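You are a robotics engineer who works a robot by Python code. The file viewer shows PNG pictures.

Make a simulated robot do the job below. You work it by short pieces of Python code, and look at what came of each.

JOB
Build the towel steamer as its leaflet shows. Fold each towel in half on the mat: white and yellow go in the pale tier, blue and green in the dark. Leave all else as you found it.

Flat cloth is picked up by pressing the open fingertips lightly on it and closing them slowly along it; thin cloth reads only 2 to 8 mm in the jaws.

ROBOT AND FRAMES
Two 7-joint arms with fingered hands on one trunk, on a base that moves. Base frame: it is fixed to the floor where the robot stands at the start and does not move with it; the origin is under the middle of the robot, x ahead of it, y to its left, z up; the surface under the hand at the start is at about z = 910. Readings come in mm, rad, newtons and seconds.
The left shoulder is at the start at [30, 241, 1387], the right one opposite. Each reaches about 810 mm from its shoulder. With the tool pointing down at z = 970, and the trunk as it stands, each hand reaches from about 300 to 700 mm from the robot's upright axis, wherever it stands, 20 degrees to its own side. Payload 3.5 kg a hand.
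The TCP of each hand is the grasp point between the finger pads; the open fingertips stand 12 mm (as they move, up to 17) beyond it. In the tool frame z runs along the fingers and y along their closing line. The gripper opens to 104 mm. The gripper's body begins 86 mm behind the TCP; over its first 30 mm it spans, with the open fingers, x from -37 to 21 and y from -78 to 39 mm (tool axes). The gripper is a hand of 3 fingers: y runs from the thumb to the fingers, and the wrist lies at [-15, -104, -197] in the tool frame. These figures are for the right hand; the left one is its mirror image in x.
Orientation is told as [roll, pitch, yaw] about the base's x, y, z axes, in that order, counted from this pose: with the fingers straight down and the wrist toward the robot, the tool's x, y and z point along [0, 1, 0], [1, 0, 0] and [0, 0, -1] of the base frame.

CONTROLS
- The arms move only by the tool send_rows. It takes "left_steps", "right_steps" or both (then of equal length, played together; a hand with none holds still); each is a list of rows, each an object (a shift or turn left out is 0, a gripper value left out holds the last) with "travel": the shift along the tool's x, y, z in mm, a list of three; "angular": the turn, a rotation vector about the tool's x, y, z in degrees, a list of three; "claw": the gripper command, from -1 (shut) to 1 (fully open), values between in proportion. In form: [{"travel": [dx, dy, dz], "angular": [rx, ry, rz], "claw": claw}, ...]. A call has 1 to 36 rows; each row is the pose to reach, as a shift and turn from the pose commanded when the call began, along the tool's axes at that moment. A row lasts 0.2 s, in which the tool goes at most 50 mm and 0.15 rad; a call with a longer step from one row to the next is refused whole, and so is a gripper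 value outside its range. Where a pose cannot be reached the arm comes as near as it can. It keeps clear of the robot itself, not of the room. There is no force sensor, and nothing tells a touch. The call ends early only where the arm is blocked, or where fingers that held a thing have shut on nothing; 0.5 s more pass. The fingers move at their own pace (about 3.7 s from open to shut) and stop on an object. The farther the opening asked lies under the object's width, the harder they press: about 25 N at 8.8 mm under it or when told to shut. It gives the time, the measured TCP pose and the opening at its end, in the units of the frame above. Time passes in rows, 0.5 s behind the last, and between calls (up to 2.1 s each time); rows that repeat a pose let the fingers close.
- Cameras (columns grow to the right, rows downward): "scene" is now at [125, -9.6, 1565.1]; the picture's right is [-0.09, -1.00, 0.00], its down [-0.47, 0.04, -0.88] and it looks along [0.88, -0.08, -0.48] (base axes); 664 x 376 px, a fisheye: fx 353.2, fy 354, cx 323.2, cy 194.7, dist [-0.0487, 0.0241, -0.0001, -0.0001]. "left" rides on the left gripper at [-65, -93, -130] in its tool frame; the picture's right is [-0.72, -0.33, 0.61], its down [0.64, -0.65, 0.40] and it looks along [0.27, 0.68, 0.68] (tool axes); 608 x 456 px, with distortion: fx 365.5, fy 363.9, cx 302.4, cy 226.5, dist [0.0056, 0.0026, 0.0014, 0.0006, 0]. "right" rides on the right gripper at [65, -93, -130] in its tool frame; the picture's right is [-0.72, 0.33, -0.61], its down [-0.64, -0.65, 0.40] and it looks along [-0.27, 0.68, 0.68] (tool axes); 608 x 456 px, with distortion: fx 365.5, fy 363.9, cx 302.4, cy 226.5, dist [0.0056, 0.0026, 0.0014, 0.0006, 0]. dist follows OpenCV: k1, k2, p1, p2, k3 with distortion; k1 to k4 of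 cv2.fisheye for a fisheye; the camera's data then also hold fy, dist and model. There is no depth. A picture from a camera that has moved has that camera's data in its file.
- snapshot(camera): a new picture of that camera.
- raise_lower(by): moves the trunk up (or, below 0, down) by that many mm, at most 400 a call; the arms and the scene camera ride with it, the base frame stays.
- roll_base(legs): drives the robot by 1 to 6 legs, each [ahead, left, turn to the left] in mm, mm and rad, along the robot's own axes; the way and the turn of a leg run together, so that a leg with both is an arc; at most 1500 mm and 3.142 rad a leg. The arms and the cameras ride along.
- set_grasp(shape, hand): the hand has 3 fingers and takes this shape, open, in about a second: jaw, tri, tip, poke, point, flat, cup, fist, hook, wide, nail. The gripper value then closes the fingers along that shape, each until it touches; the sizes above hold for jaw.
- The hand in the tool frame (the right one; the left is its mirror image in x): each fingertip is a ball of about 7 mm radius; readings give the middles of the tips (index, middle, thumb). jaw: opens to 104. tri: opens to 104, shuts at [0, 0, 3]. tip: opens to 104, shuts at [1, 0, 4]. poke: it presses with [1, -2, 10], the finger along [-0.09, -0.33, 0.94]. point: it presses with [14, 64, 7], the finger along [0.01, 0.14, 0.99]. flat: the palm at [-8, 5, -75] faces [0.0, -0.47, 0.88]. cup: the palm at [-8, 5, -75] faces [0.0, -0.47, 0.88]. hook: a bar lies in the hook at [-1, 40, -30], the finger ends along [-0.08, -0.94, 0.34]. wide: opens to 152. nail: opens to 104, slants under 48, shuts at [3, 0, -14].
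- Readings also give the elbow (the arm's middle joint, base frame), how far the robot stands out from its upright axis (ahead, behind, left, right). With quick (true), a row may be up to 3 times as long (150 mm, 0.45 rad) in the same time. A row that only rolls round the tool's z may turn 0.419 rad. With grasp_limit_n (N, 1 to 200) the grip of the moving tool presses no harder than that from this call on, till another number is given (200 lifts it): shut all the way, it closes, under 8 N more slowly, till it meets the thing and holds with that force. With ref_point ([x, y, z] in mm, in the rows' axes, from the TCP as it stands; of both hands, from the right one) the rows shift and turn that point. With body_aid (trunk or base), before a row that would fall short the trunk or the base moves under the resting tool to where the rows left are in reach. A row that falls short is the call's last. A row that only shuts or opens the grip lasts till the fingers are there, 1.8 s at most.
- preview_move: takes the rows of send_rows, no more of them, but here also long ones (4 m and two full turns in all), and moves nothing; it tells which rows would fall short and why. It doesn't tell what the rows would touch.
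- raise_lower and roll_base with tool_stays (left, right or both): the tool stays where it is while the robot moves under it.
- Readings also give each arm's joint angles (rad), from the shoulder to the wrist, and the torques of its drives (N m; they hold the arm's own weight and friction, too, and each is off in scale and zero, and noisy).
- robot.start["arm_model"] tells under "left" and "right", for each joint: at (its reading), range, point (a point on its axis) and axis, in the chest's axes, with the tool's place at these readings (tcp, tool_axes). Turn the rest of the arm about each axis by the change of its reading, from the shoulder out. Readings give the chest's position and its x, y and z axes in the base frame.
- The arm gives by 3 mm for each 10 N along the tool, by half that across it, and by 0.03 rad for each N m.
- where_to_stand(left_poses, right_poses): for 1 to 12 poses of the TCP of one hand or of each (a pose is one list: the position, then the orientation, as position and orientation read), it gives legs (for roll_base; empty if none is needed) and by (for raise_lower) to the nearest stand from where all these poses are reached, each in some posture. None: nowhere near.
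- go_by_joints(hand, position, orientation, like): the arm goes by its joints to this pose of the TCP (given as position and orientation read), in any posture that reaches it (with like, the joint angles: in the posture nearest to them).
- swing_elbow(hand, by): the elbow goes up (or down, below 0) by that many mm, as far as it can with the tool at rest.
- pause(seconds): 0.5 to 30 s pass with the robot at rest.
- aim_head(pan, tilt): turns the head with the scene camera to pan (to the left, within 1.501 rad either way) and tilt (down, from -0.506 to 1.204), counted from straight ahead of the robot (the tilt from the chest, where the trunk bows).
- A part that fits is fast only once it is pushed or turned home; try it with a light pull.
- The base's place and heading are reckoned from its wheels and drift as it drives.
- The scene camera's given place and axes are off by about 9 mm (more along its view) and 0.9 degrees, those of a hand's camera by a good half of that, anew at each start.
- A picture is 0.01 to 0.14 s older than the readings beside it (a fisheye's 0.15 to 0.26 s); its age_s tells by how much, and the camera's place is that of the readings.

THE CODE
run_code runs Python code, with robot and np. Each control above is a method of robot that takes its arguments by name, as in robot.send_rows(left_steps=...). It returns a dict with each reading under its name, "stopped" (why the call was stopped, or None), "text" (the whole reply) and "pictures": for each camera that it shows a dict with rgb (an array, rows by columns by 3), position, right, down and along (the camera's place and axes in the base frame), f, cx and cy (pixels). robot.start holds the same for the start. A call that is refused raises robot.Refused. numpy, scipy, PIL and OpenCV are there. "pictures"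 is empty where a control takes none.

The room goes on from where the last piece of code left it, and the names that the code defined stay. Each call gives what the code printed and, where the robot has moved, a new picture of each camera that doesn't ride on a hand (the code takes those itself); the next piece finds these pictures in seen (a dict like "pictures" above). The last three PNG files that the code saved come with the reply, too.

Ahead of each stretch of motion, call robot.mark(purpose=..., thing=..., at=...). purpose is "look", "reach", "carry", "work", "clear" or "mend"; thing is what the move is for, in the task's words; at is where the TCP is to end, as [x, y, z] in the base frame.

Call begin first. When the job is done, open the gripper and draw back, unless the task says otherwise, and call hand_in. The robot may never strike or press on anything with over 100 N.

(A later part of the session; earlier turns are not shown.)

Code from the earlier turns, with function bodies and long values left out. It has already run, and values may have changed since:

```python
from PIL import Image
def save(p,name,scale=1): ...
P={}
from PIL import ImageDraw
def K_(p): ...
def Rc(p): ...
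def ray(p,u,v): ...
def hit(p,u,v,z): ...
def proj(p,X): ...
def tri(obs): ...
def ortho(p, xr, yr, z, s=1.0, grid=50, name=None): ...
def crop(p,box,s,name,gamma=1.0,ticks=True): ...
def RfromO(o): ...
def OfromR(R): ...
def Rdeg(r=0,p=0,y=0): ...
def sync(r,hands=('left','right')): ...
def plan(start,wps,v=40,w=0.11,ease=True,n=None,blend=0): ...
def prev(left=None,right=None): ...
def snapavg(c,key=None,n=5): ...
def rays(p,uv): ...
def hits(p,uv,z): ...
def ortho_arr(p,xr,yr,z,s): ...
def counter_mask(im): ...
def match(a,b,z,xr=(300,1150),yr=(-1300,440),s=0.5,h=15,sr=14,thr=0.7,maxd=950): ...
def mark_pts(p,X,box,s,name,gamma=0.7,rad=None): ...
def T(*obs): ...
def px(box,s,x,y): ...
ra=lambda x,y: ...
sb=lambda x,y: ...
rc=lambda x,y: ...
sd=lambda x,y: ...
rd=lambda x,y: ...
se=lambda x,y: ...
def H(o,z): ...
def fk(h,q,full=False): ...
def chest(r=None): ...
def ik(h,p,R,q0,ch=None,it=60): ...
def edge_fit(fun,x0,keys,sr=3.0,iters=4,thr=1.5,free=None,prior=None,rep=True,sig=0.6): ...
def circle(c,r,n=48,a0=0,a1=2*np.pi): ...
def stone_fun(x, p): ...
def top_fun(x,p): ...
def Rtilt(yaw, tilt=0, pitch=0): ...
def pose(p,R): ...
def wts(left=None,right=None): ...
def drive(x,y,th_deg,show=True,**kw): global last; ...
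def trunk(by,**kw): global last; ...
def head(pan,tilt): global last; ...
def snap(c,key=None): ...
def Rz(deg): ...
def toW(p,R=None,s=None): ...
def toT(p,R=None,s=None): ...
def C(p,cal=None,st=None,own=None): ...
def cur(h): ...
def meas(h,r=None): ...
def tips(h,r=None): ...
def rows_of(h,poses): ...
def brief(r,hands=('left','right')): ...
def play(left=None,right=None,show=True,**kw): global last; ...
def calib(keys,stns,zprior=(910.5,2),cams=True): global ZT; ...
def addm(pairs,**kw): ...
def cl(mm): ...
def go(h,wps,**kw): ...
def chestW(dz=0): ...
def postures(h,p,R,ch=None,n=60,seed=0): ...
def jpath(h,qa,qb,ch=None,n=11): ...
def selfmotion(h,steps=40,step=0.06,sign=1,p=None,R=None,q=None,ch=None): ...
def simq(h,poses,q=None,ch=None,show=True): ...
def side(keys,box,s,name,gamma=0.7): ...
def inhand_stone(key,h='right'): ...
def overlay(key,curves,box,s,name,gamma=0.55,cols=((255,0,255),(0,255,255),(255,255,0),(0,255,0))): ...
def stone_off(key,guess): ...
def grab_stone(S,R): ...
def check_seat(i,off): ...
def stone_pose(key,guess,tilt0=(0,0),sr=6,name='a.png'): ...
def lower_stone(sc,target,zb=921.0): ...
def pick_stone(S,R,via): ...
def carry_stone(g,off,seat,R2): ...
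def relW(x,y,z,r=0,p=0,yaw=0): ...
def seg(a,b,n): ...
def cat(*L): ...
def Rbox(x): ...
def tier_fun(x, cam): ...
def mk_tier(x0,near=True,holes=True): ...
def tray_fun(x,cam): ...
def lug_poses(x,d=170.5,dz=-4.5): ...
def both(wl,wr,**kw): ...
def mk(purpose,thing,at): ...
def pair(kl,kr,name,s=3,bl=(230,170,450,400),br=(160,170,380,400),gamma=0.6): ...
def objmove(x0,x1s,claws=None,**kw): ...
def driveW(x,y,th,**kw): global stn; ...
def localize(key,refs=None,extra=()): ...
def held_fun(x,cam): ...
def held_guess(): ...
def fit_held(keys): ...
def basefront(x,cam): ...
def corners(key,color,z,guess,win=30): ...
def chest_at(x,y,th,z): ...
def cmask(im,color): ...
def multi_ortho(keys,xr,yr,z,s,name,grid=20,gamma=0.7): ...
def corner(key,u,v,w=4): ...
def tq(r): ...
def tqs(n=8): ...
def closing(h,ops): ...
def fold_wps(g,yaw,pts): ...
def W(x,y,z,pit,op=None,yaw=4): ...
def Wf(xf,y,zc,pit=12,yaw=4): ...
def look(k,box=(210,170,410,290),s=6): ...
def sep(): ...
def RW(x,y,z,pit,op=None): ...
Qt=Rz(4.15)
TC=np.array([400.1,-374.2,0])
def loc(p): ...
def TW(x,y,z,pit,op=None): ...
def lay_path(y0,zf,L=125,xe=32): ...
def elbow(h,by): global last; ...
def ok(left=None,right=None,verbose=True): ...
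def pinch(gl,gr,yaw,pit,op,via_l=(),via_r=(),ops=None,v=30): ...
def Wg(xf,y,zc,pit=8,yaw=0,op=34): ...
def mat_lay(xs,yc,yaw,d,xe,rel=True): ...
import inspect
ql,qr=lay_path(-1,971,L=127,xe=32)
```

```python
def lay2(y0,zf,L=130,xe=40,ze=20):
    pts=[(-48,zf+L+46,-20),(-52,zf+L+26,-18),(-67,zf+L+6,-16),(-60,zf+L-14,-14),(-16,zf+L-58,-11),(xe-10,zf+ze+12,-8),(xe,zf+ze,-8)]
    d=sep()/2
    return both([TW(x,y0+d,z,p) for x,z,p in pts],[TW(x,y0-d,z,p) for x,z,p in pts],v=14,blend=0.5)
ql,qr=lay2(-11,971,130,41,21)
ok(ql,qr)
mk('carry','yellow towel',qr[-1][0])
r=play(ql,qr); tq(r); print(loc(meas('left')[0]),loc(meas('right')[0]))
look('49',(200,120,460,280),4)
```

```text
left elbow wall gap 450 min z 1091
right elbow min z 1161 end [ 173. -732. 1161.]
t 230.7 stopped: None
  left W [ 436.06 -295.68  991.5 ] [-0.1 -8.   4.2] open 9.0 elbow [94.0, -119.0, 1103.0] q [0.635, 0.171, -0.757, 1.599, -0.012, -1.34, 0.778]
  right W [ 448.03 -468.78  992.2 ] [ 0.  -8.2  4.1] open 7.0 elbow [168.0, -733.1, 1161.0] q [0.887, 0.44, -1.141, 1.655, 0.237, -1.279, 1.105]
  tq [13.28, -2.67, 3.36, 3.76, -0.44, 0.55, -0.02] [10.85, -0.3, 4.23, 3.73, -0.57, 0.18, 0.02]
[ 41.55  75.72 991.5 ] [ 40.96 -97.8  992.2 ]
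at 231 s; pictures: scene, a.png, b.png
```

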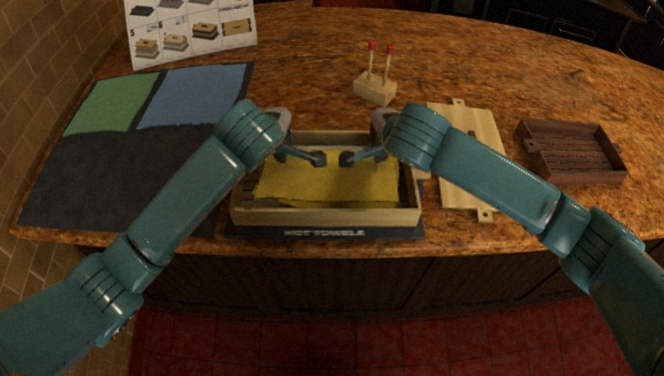

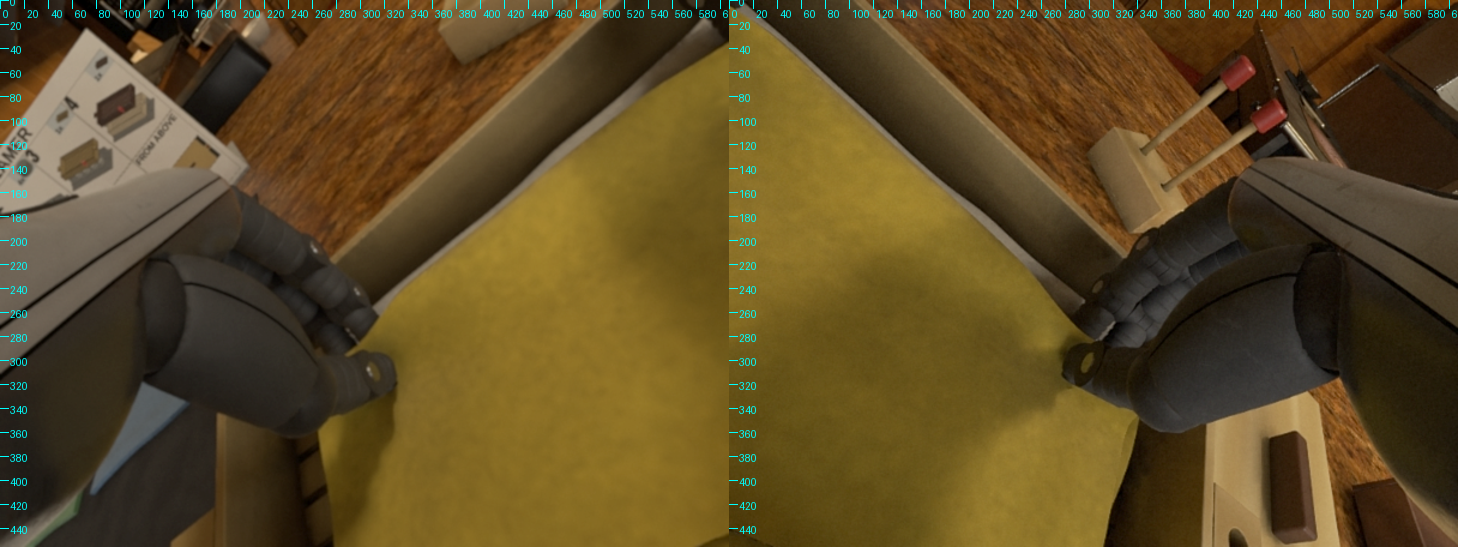

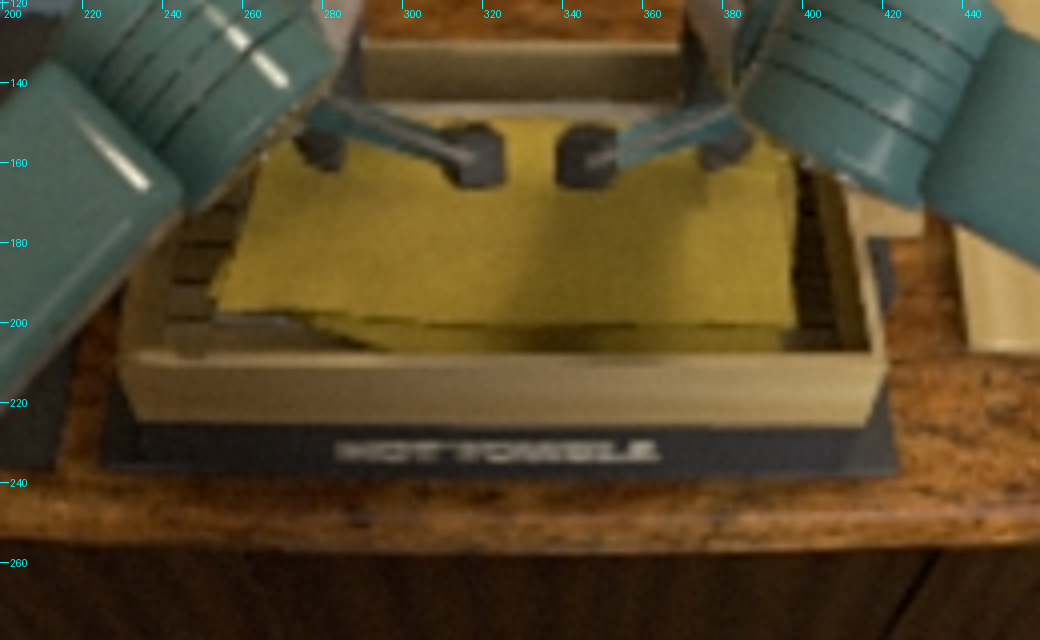

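```python
def release_tier(y0,zf,up=True):
    out=[]
    for h,s in (('left',1),('right',-1)):
        p,R,c=cur(h); l=loc(p)
        q=[(p,R,cl(18)),(p,R,cl(30)),(p,R,cl(30))]
        q+=plan(q[-1],[TW(l[0]-2,l[1],l[2]+24,-6),TW(l[0]-40,l[1],zf+85,4)],v=18,blend=0.4)
        out.append(q)
    return out
ql,qr=release_tier(-11,971)
ok(ql,qr)
mk('clear','yellow towel',qr[-1][0])
r=play(ql,qr); tq(r)
look('50',(200,120,460,280),4)
multi_ortho(['l50','r50','s50'],(300,500),(-540,-210),980,3,'c.png')
```

```text
left elbow wall gap 470 min z 1103
right elbow min z 1161 end [ 193. -733. 1191.]
t 234.2 stopped: None
  left W [ 396.18 -298.71 1056.  ] [-0.1  4.   4.2] open 26.9 elbow [132.0, -106.0, 1141.0] q [0.817, 0.208, -0.785, 1.726, 0.288, -1.716, 0.81]
  right W [ 407.95 -471.82 1056.  ] [0.  4.1 4.1] open 30.1 elbow [187.0, -734.0, 1190.0] q [0.998, 0.443, -1.042, 1.78, 0.548, -1.59, 1.021]
  tq [14.41, -1.75, 3.72, 2.82, -0.31, 0.3, -0.06] [11.92, -0.72, 4.65, 3.01, -0.42, 0.18, -0.01]
at 234 s; pictures: scene, a.png, b.png, c.png
```

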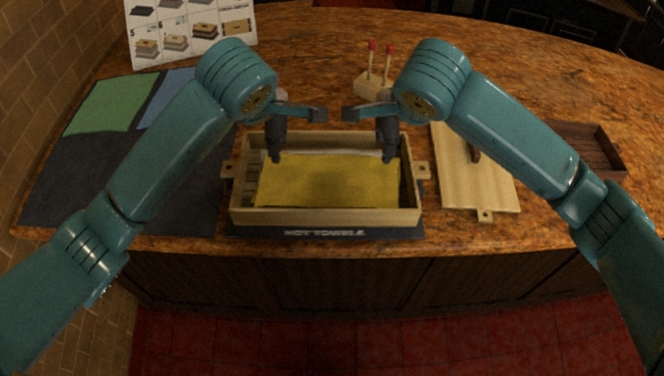

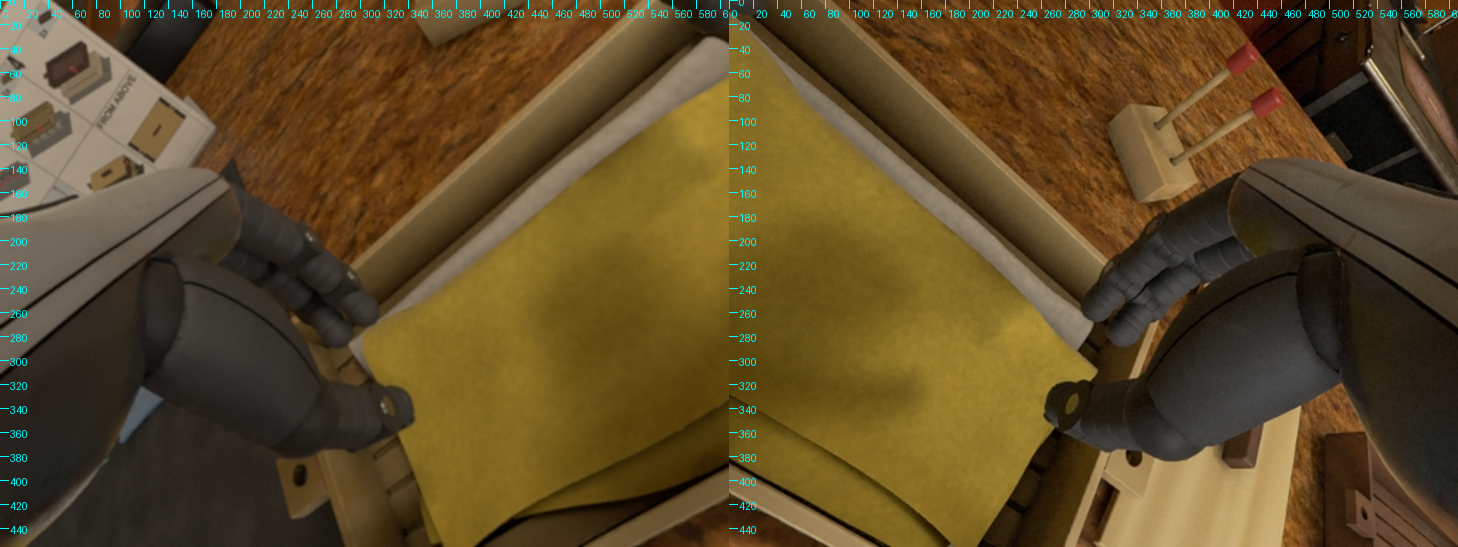

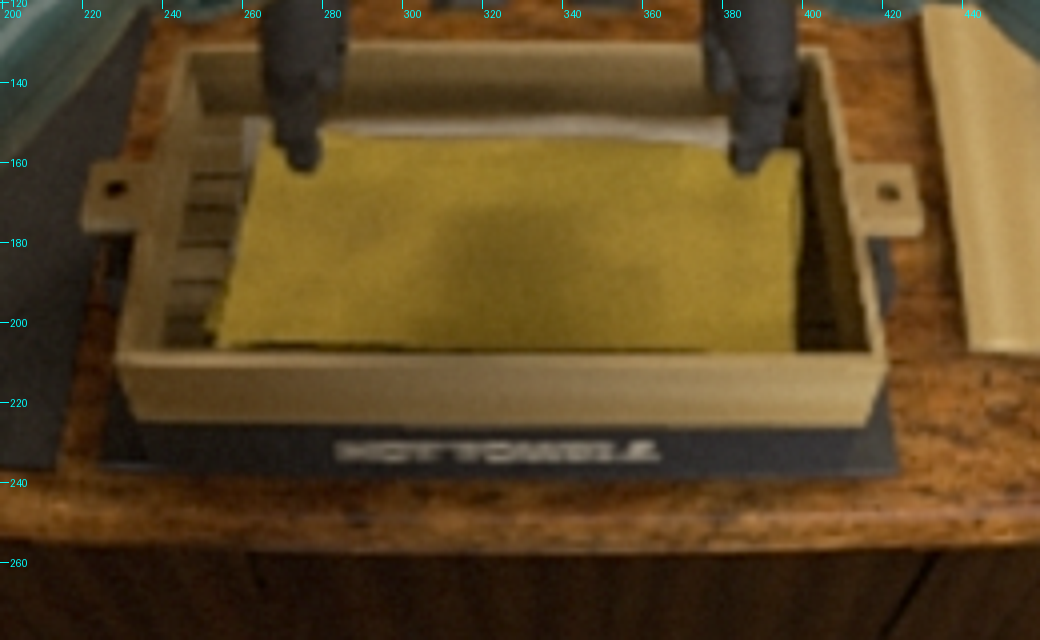

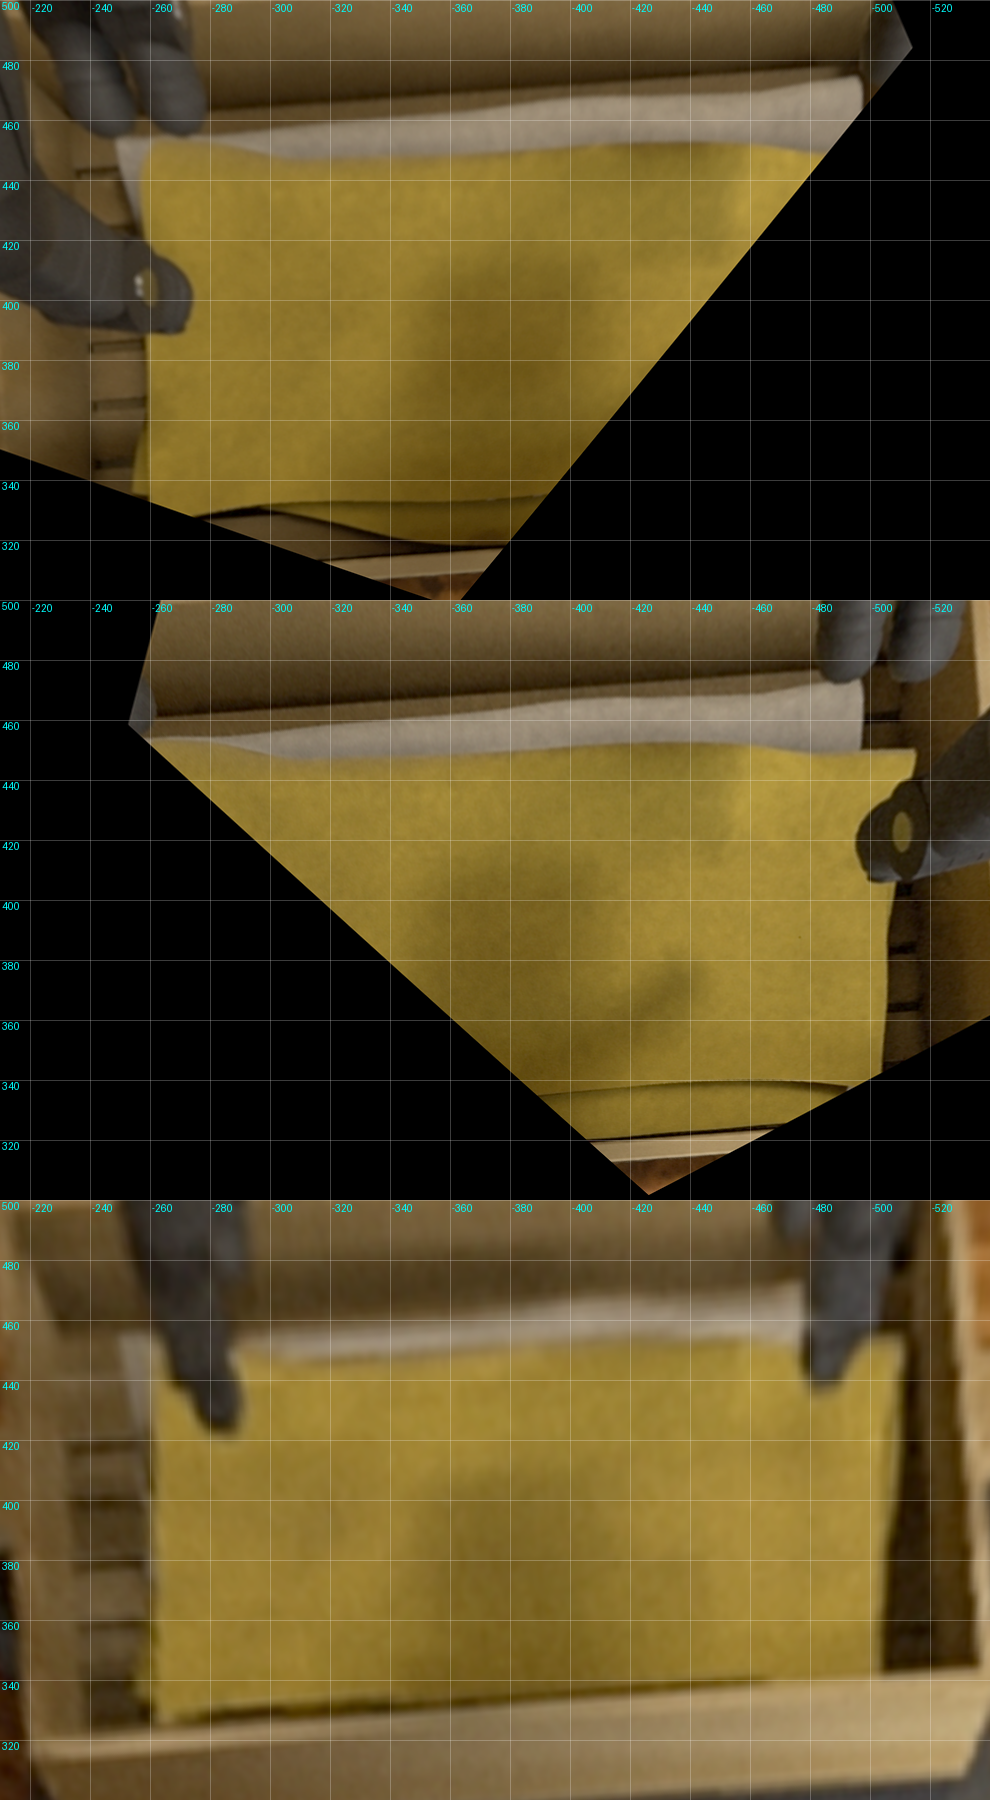

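```python
def TWg(x,y,zc,pit=6,op=8):
    p=TC+Qt@[x,y,zc]; return Wg(p[0],p[1],p[2],pit,4.15,op)
qr=go('right',[TWg(-8,-72,1004),TWg(-10,-68,991)],v=18,blend=0.4)
qr+=[TWg(-10,-68,986),TWg(-10,-68,983.3),TWg(-10,-68,983.3)]
qr+=plan(qr[-1],[TWg(-34,-68,983.3)],v=7)
qr+=[qr[-1]]
qr+=plan(qr[-1],[TWg(-33,-68,1002),TW(0,-97,1056,4,30)],v=22,blend=0.4)
ok(None,qr)
mk('work','yellow towel',TWg(-34,-68,983.3)[0])
r=play(None,qr); tq(r)
look('51',(200,120,460,280),4)
multi_ortho(['l51','r51','s51'],(300,500),(-540,-210),977,3,'c.png')
```

```text
right elbow min z 1154 end [ 192. -732. 1189.]
t 239.2 stopped: None
  right W [ 407.44 -470.72 1056.  ] [-0.1  4.2  4.2] open 29.1 elbow [187.0, -732.0, 1188.0] q [0.997, 0.436, -1.035, 1.778, 0.546, -1.599, 1.014]
  tq [15.17, -1.19, 3.55, 3.01, -0.4, 0.35, -0.01] [11.87, -0.26, 4.42, 3.26, -0.48, 0.33, -0.01]
at 239 s; pictures: scene, a.png, b.png, c.png
```

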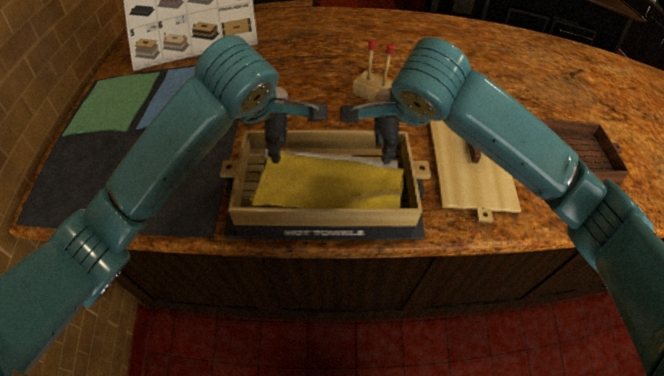

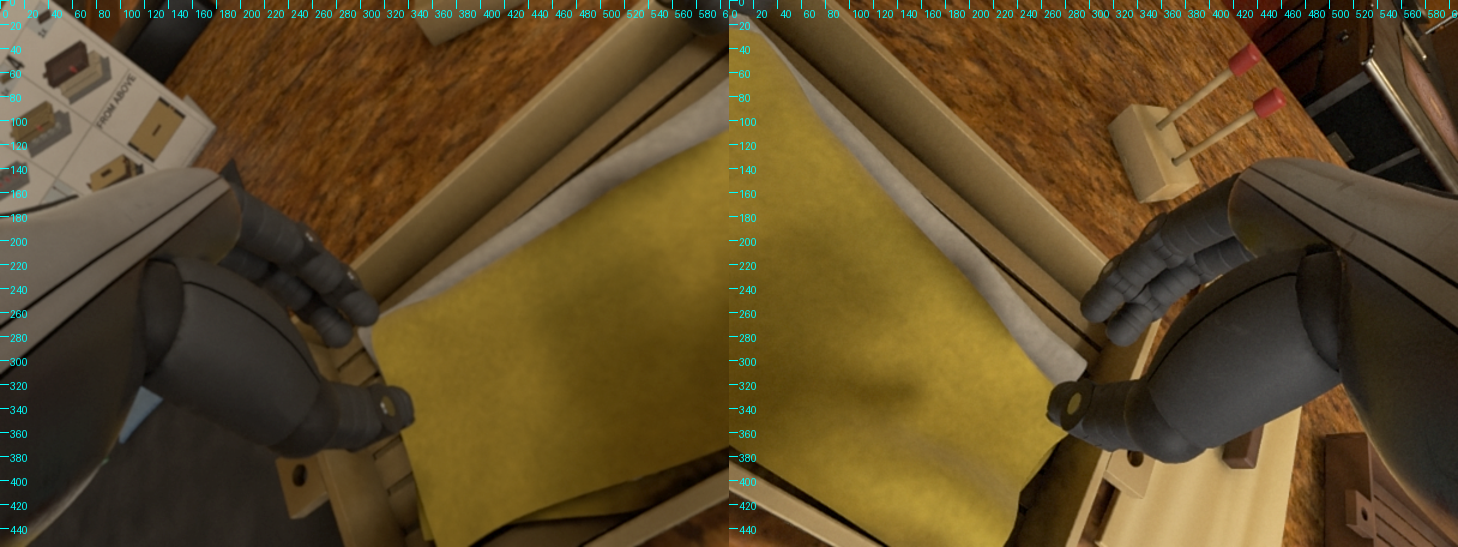

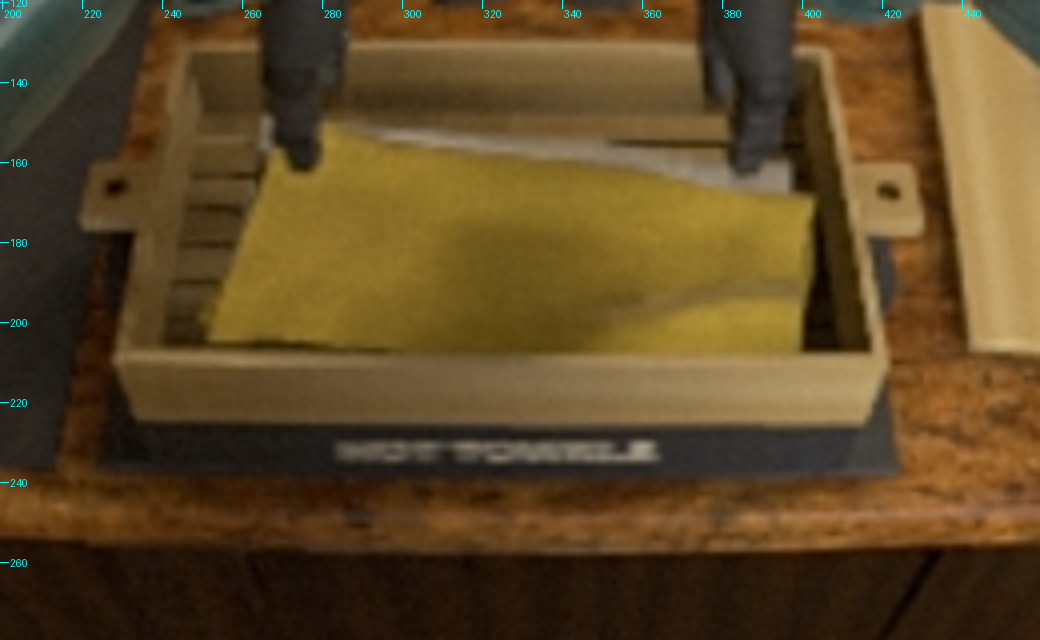

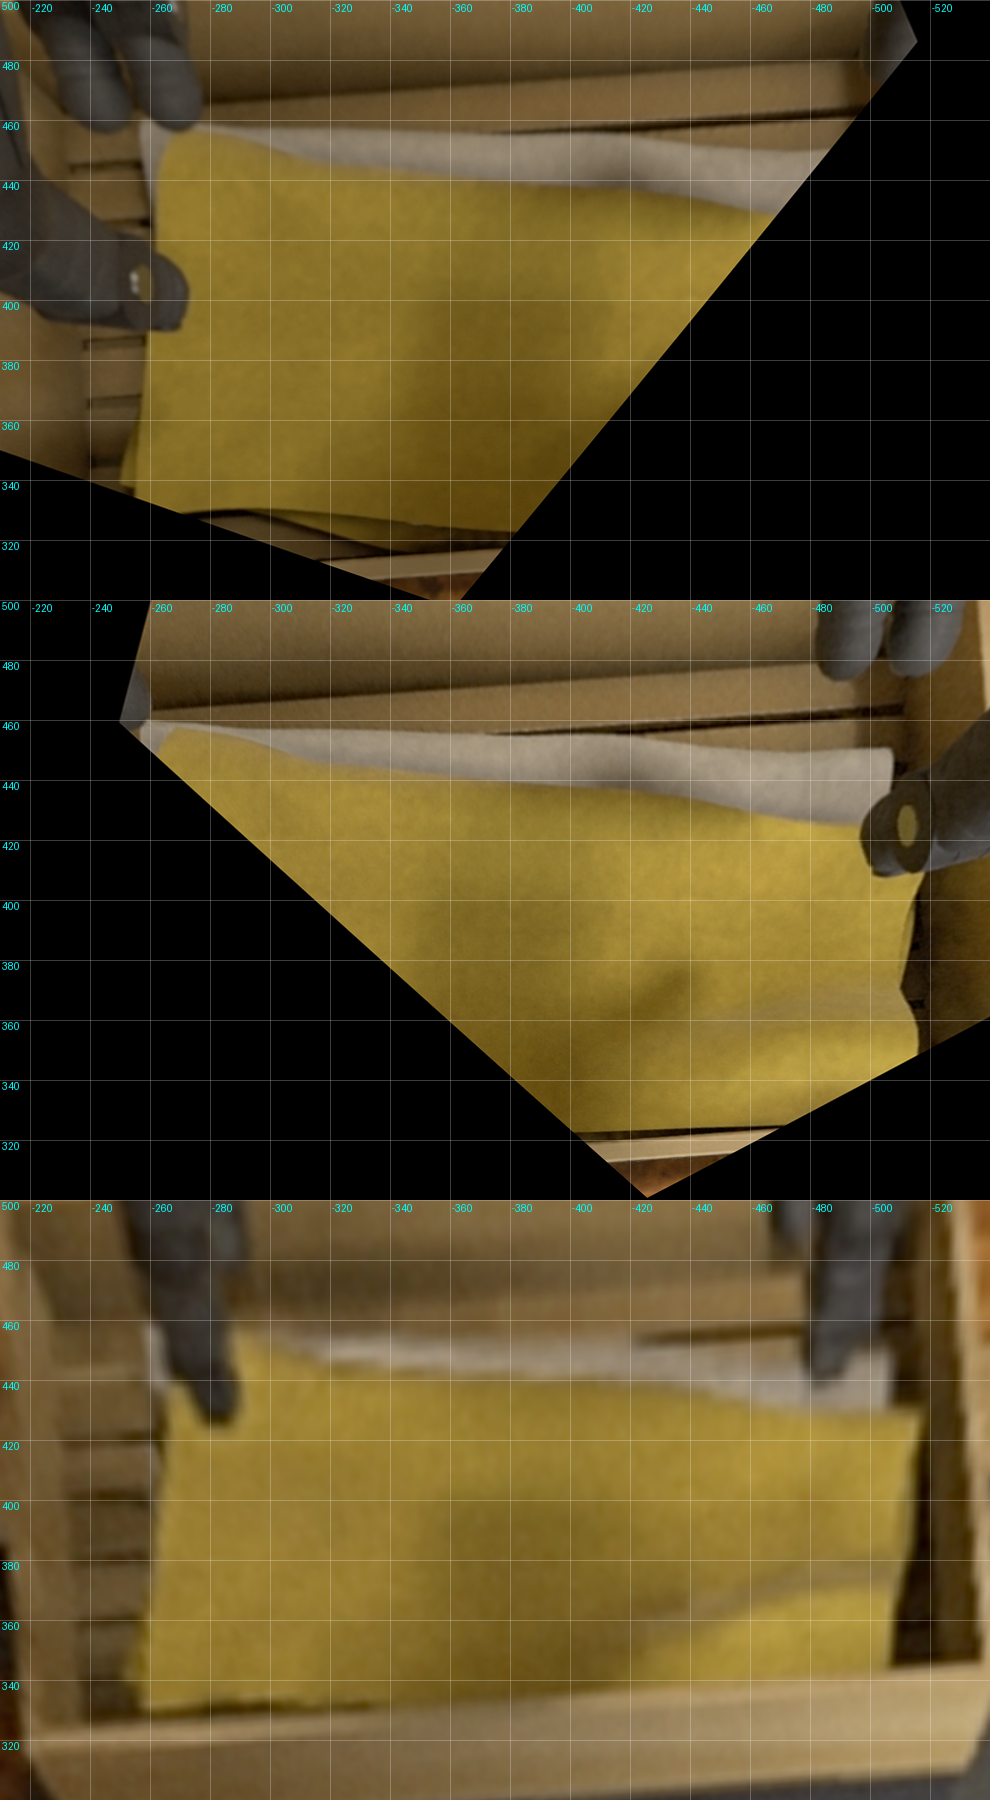

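```python
qr=go('right',[TWg(-18,-74,1006),TWg(-20,-70,992)],v=18,blend=0.4)
qr+=[TWg(-20,-70,986),TWg(-20,-70,983.3),TWg(-20,-70,983.3)]
qr+=plan(qr[-1],[TWg(7,-69,983.3)],v=7)
qr+=[qr[-1]]
qr+=plan(qr[-1],[TWg(7,-69,1002),TW(-8,-97,1056,6,30)],v=22,blend=0.4)
ok(None,qr)
mk('mend','yellow towel',TWg(7,-69,983.3)[0])
r=play(None,qr); tq(r)
look('52',(200,120,460,280),4)
multi_ortho(['l52','r52','s52'],(300,500),(-540,-210),977,3,'c.png')
```

```text
right elbow min z 1156 end [ 193. -732. 1188.]
t 244.3 stopped: None
  right W [ 399.55 -471.69 1056.2 ] [-0.1  5.8  4.2] open 30.4 elbow [188.0, -734.0, 1191.0] q [1.002, 0.443, -1.042, 1.789, 0.576, -1.62, 1.025]
  tq [13.9, -1.23, 4.25, 3.35, -0.35, 0.42, -0.04] [11.97, -1.05, 4.45, 3.67, -0.41, 0.12, 0.06]
at 244 s; pictures: scene, a.png, b.png, c.png
```

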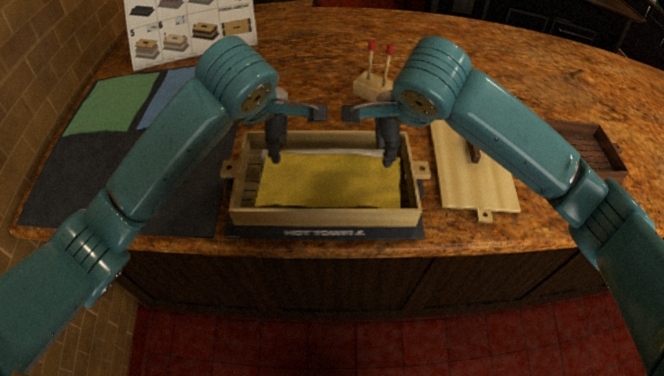

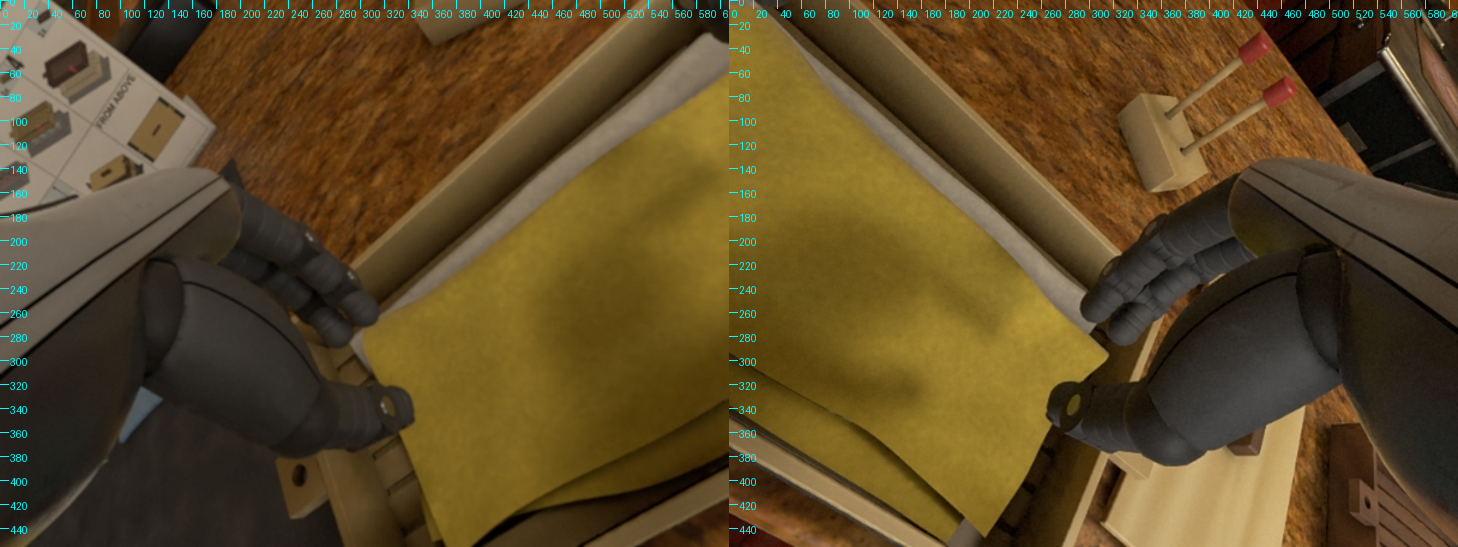

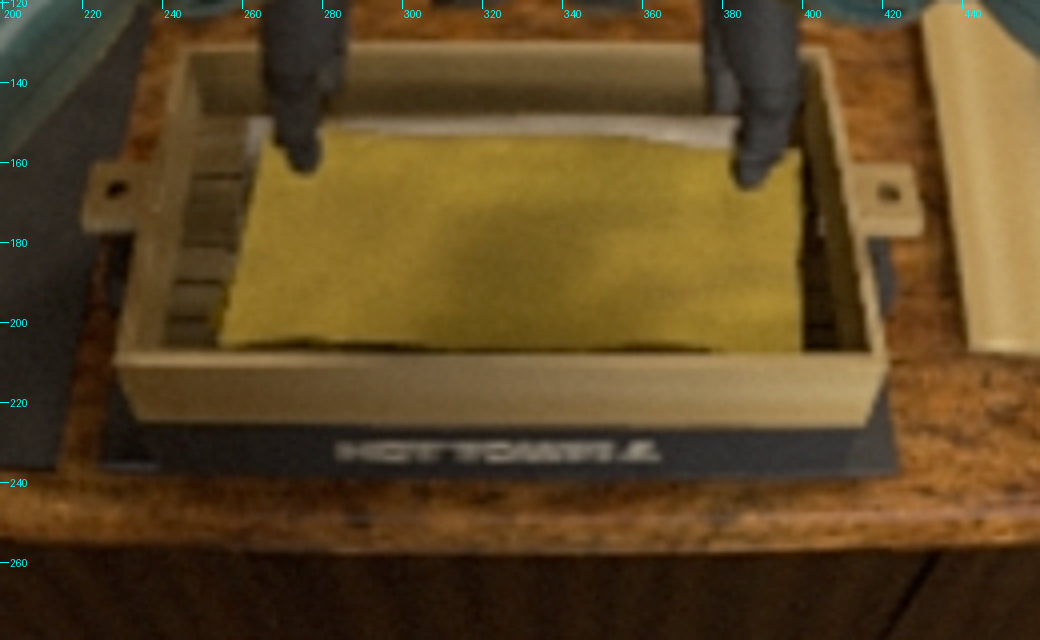

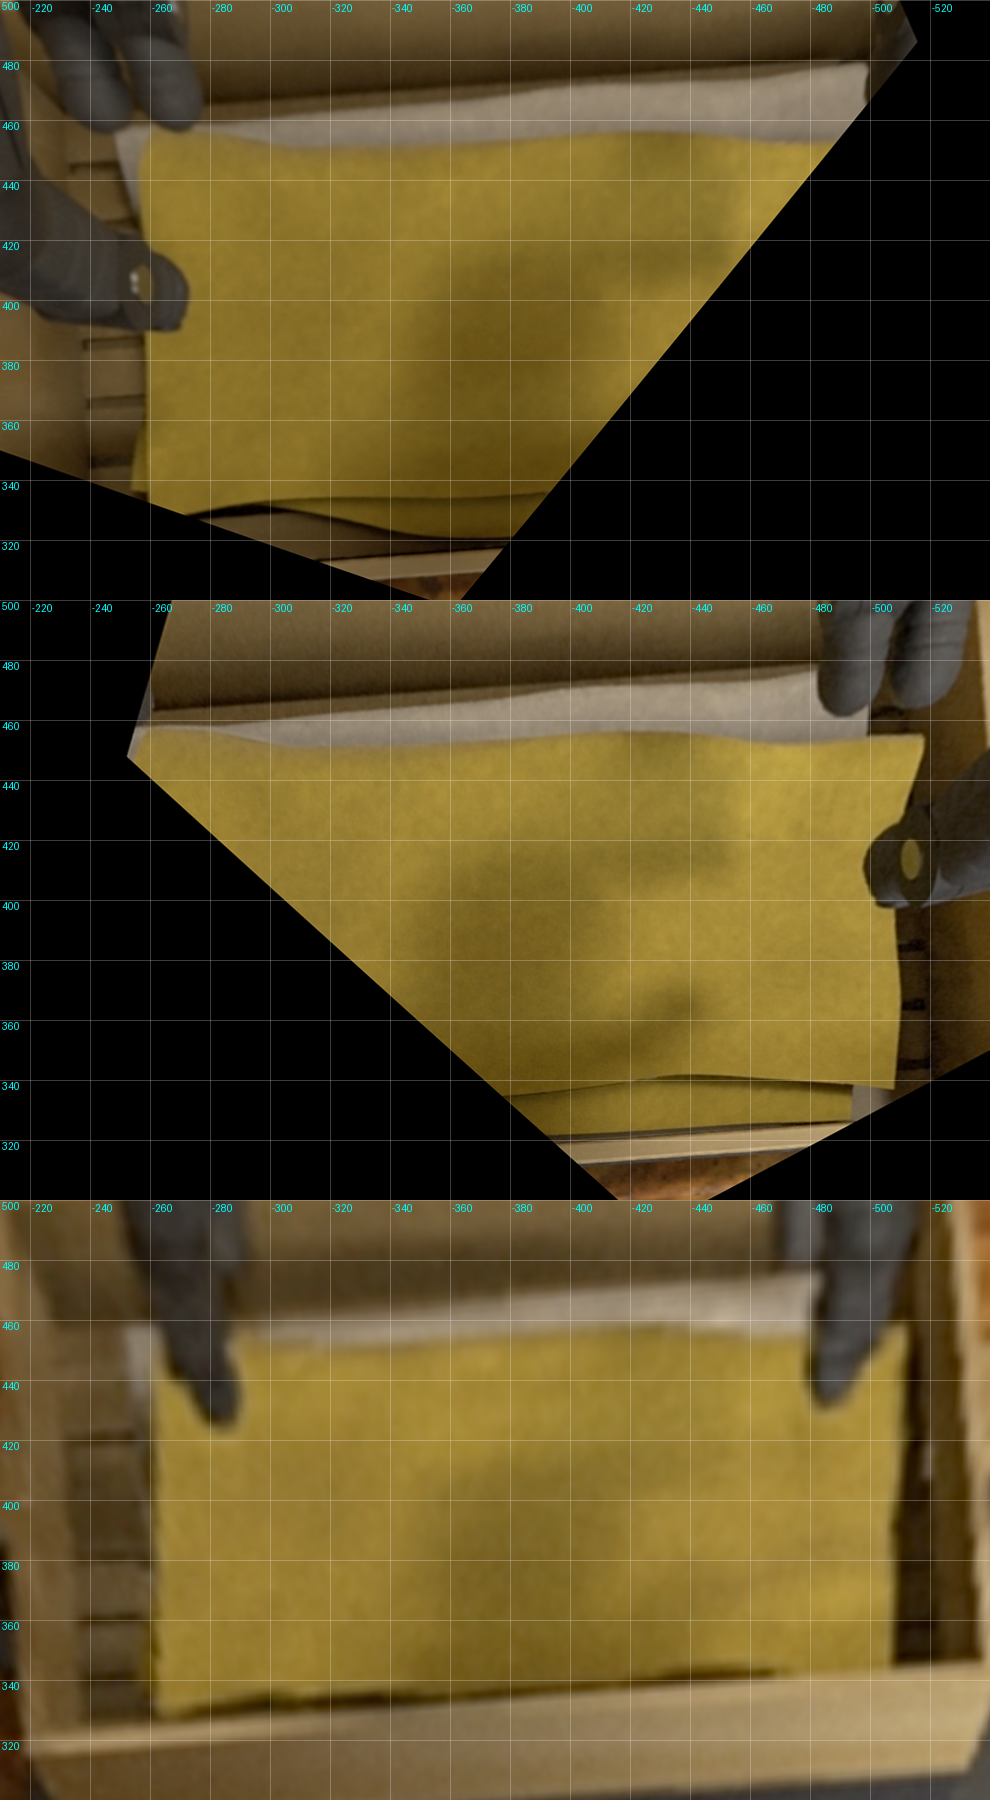

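```python
mk('reach','dark tier',[599,-1176,1010])
trunk(50)
r=driveW(72,-1035,5.0)
look('53',(200,100,460,260),4)
localize('s53')
```

```text
t 245.5 stopped: None
  left W [ 396.28 -298.71 1104.  ] [0.  4.1 4.2] open 26.9 elbow [109.0, -147.0, 1169.0] q [0.691, 0.063, -0.597, 1.695, 0.105, -1.733, 0.611]
  right W [ 399.95 -471.39 1105.  ] [-0.1  5.9  4.2] open 31.0 elbow [159.0, -695.0, 1194.0] q [0.796, 0.288, -0.759, 1.758, 0.368, -1.717, 0.787]
  chest [-99.5, -404.0, 1392.3] [[0.9977, 0.0629, -0.0269], [-0.0629, 0.998, 0.0], [0.0268, 0.0017, 0.9996]] [-486.0, 268.0] [570.0, 240.0, 310.0, 380.0]
t 249.4 stopped: None
  left W [ 571.96 -908.45 1105.4 ] [0.  4.1 4.7] open 26.9 elbow [279.0, -760.0, 1169.0] q [0.695, 0.063, -0.597, 1.695, 0.106, -1.737, 0.611]
  right W [  576.52 -1081.31  1105.8 ] [-0.1  5.9  4.7] open 31.0 elbow [333.0, -1309.0, 1195.0] q [0.798, 0.29, -0.761, 1.761, 0.368, -1.721, 0.789]
  base [63.6, -1018.7, 0.07] chest [71.5, -1019.8, 1392.3]
s53-s2 n=113 0.03; s53-s3 n=92 0.03; s53-s4 n=67 0.03; s53-s5 n=101 0.03; s53-r1 n=79 0.04; s53-r2 n=51 0.03; 
stn {9: [0.33, 3.68, 0.73]} own {'s53': [-0.0, -0.32, -0.46, -0.02, -0.02, 0.02]}
at 249 s; pictures: scene, a.png, b.png
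```

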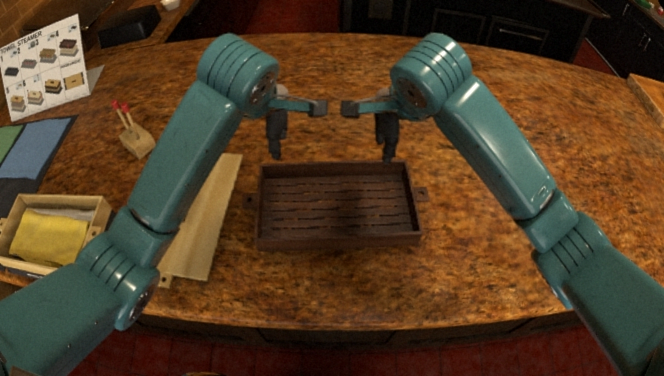

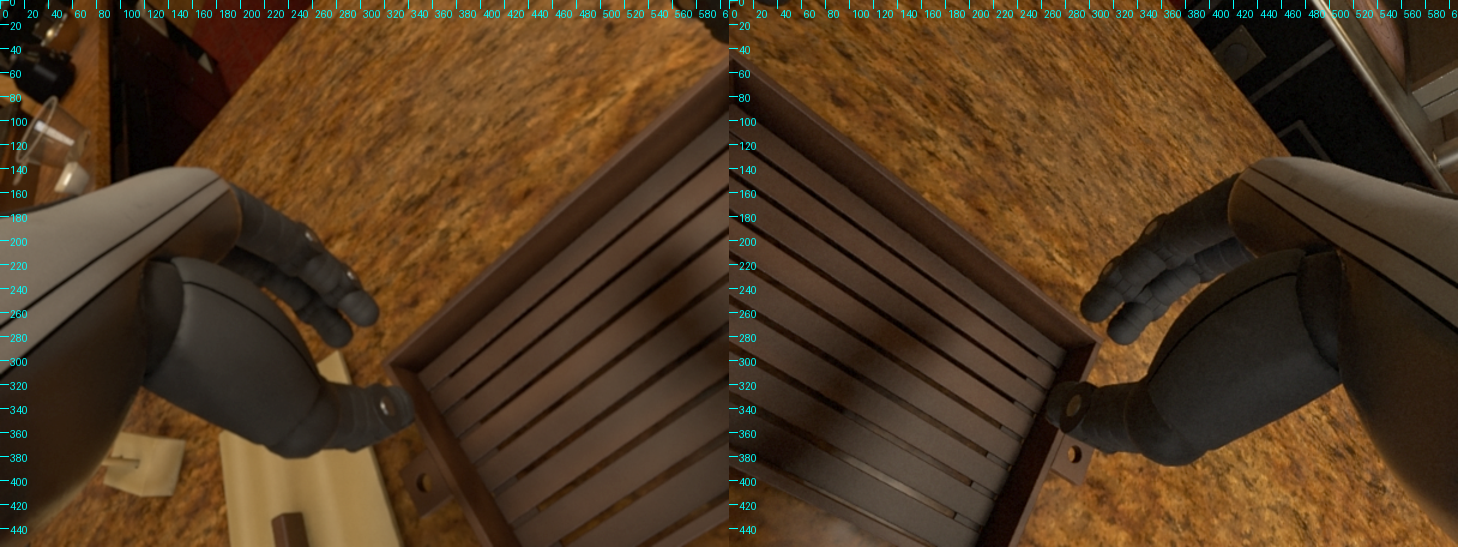

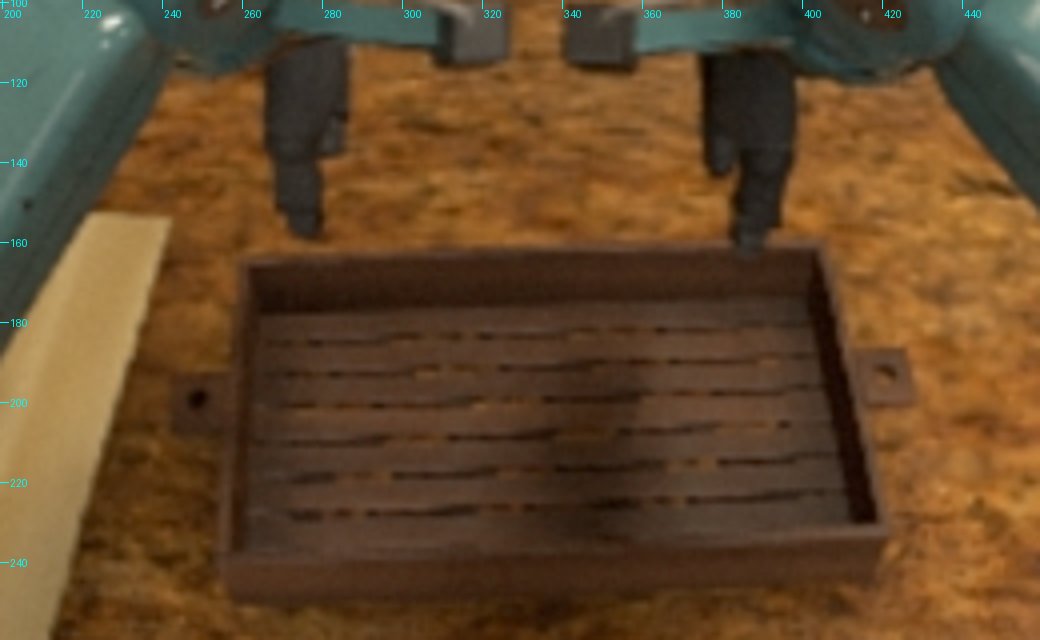

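```python
x0=[575.8,-1007,963,7.8,0,0,90,155.3,169.2,5.45,46.5]
xd=edge_fit(mk_tier(x0,near=False),x0,['l53','r53','s53'],sr=5,iters=6,free=[0,1,2,3])
xd2=edge_fit(mk_tier(xd,near=False),xd,['l53','r53'],sr=2,iters=4,free=[0,1,2,3])
def showfit(fun,x,keys,boxes,s=3):
    names=['a.png','b.png','c.png']
    for k,b,n in zip(keys,boxes,names):
        p=C(k); X,_=fun(x,p); uv=proj(p,X)
        I=Image.fromarray((255*(p['rgb']/255.)**0.6).astype(np.uint8)).crop(b); I=I.resize((I.width*s,I.height*s),Image.BICUBIC); d=ImageDraw.Draw(I)
        for u,v in uv:
            a,c=(u+0.5-b[0])*s,(v+0.5-b[1])*s; d.ellipse([a-1,c-1,a+1,c+1],fill=(0,255,0))
        I.save(n)
showfit(mk_tier(xd),xd,['l53','r53','s53'],[(280,180,520,456),(120,180,360,456),(230,140,440,270)],4)
```

```text
fit [577.89, -1007.84, 956.08, 7.68, 0.0, 0.0, 90.0, 155.3, 169.2, 5.45, 46.5] n 120 med 0.45
fit [577.81, -1007.89, 956.24, 7.66, 0.0, 0.0, 90.0, 155.3, 169.2, 5.45, 46.5] n 94 med 0.38
at 249 s; pictures: a.png, b.png, c.png
```

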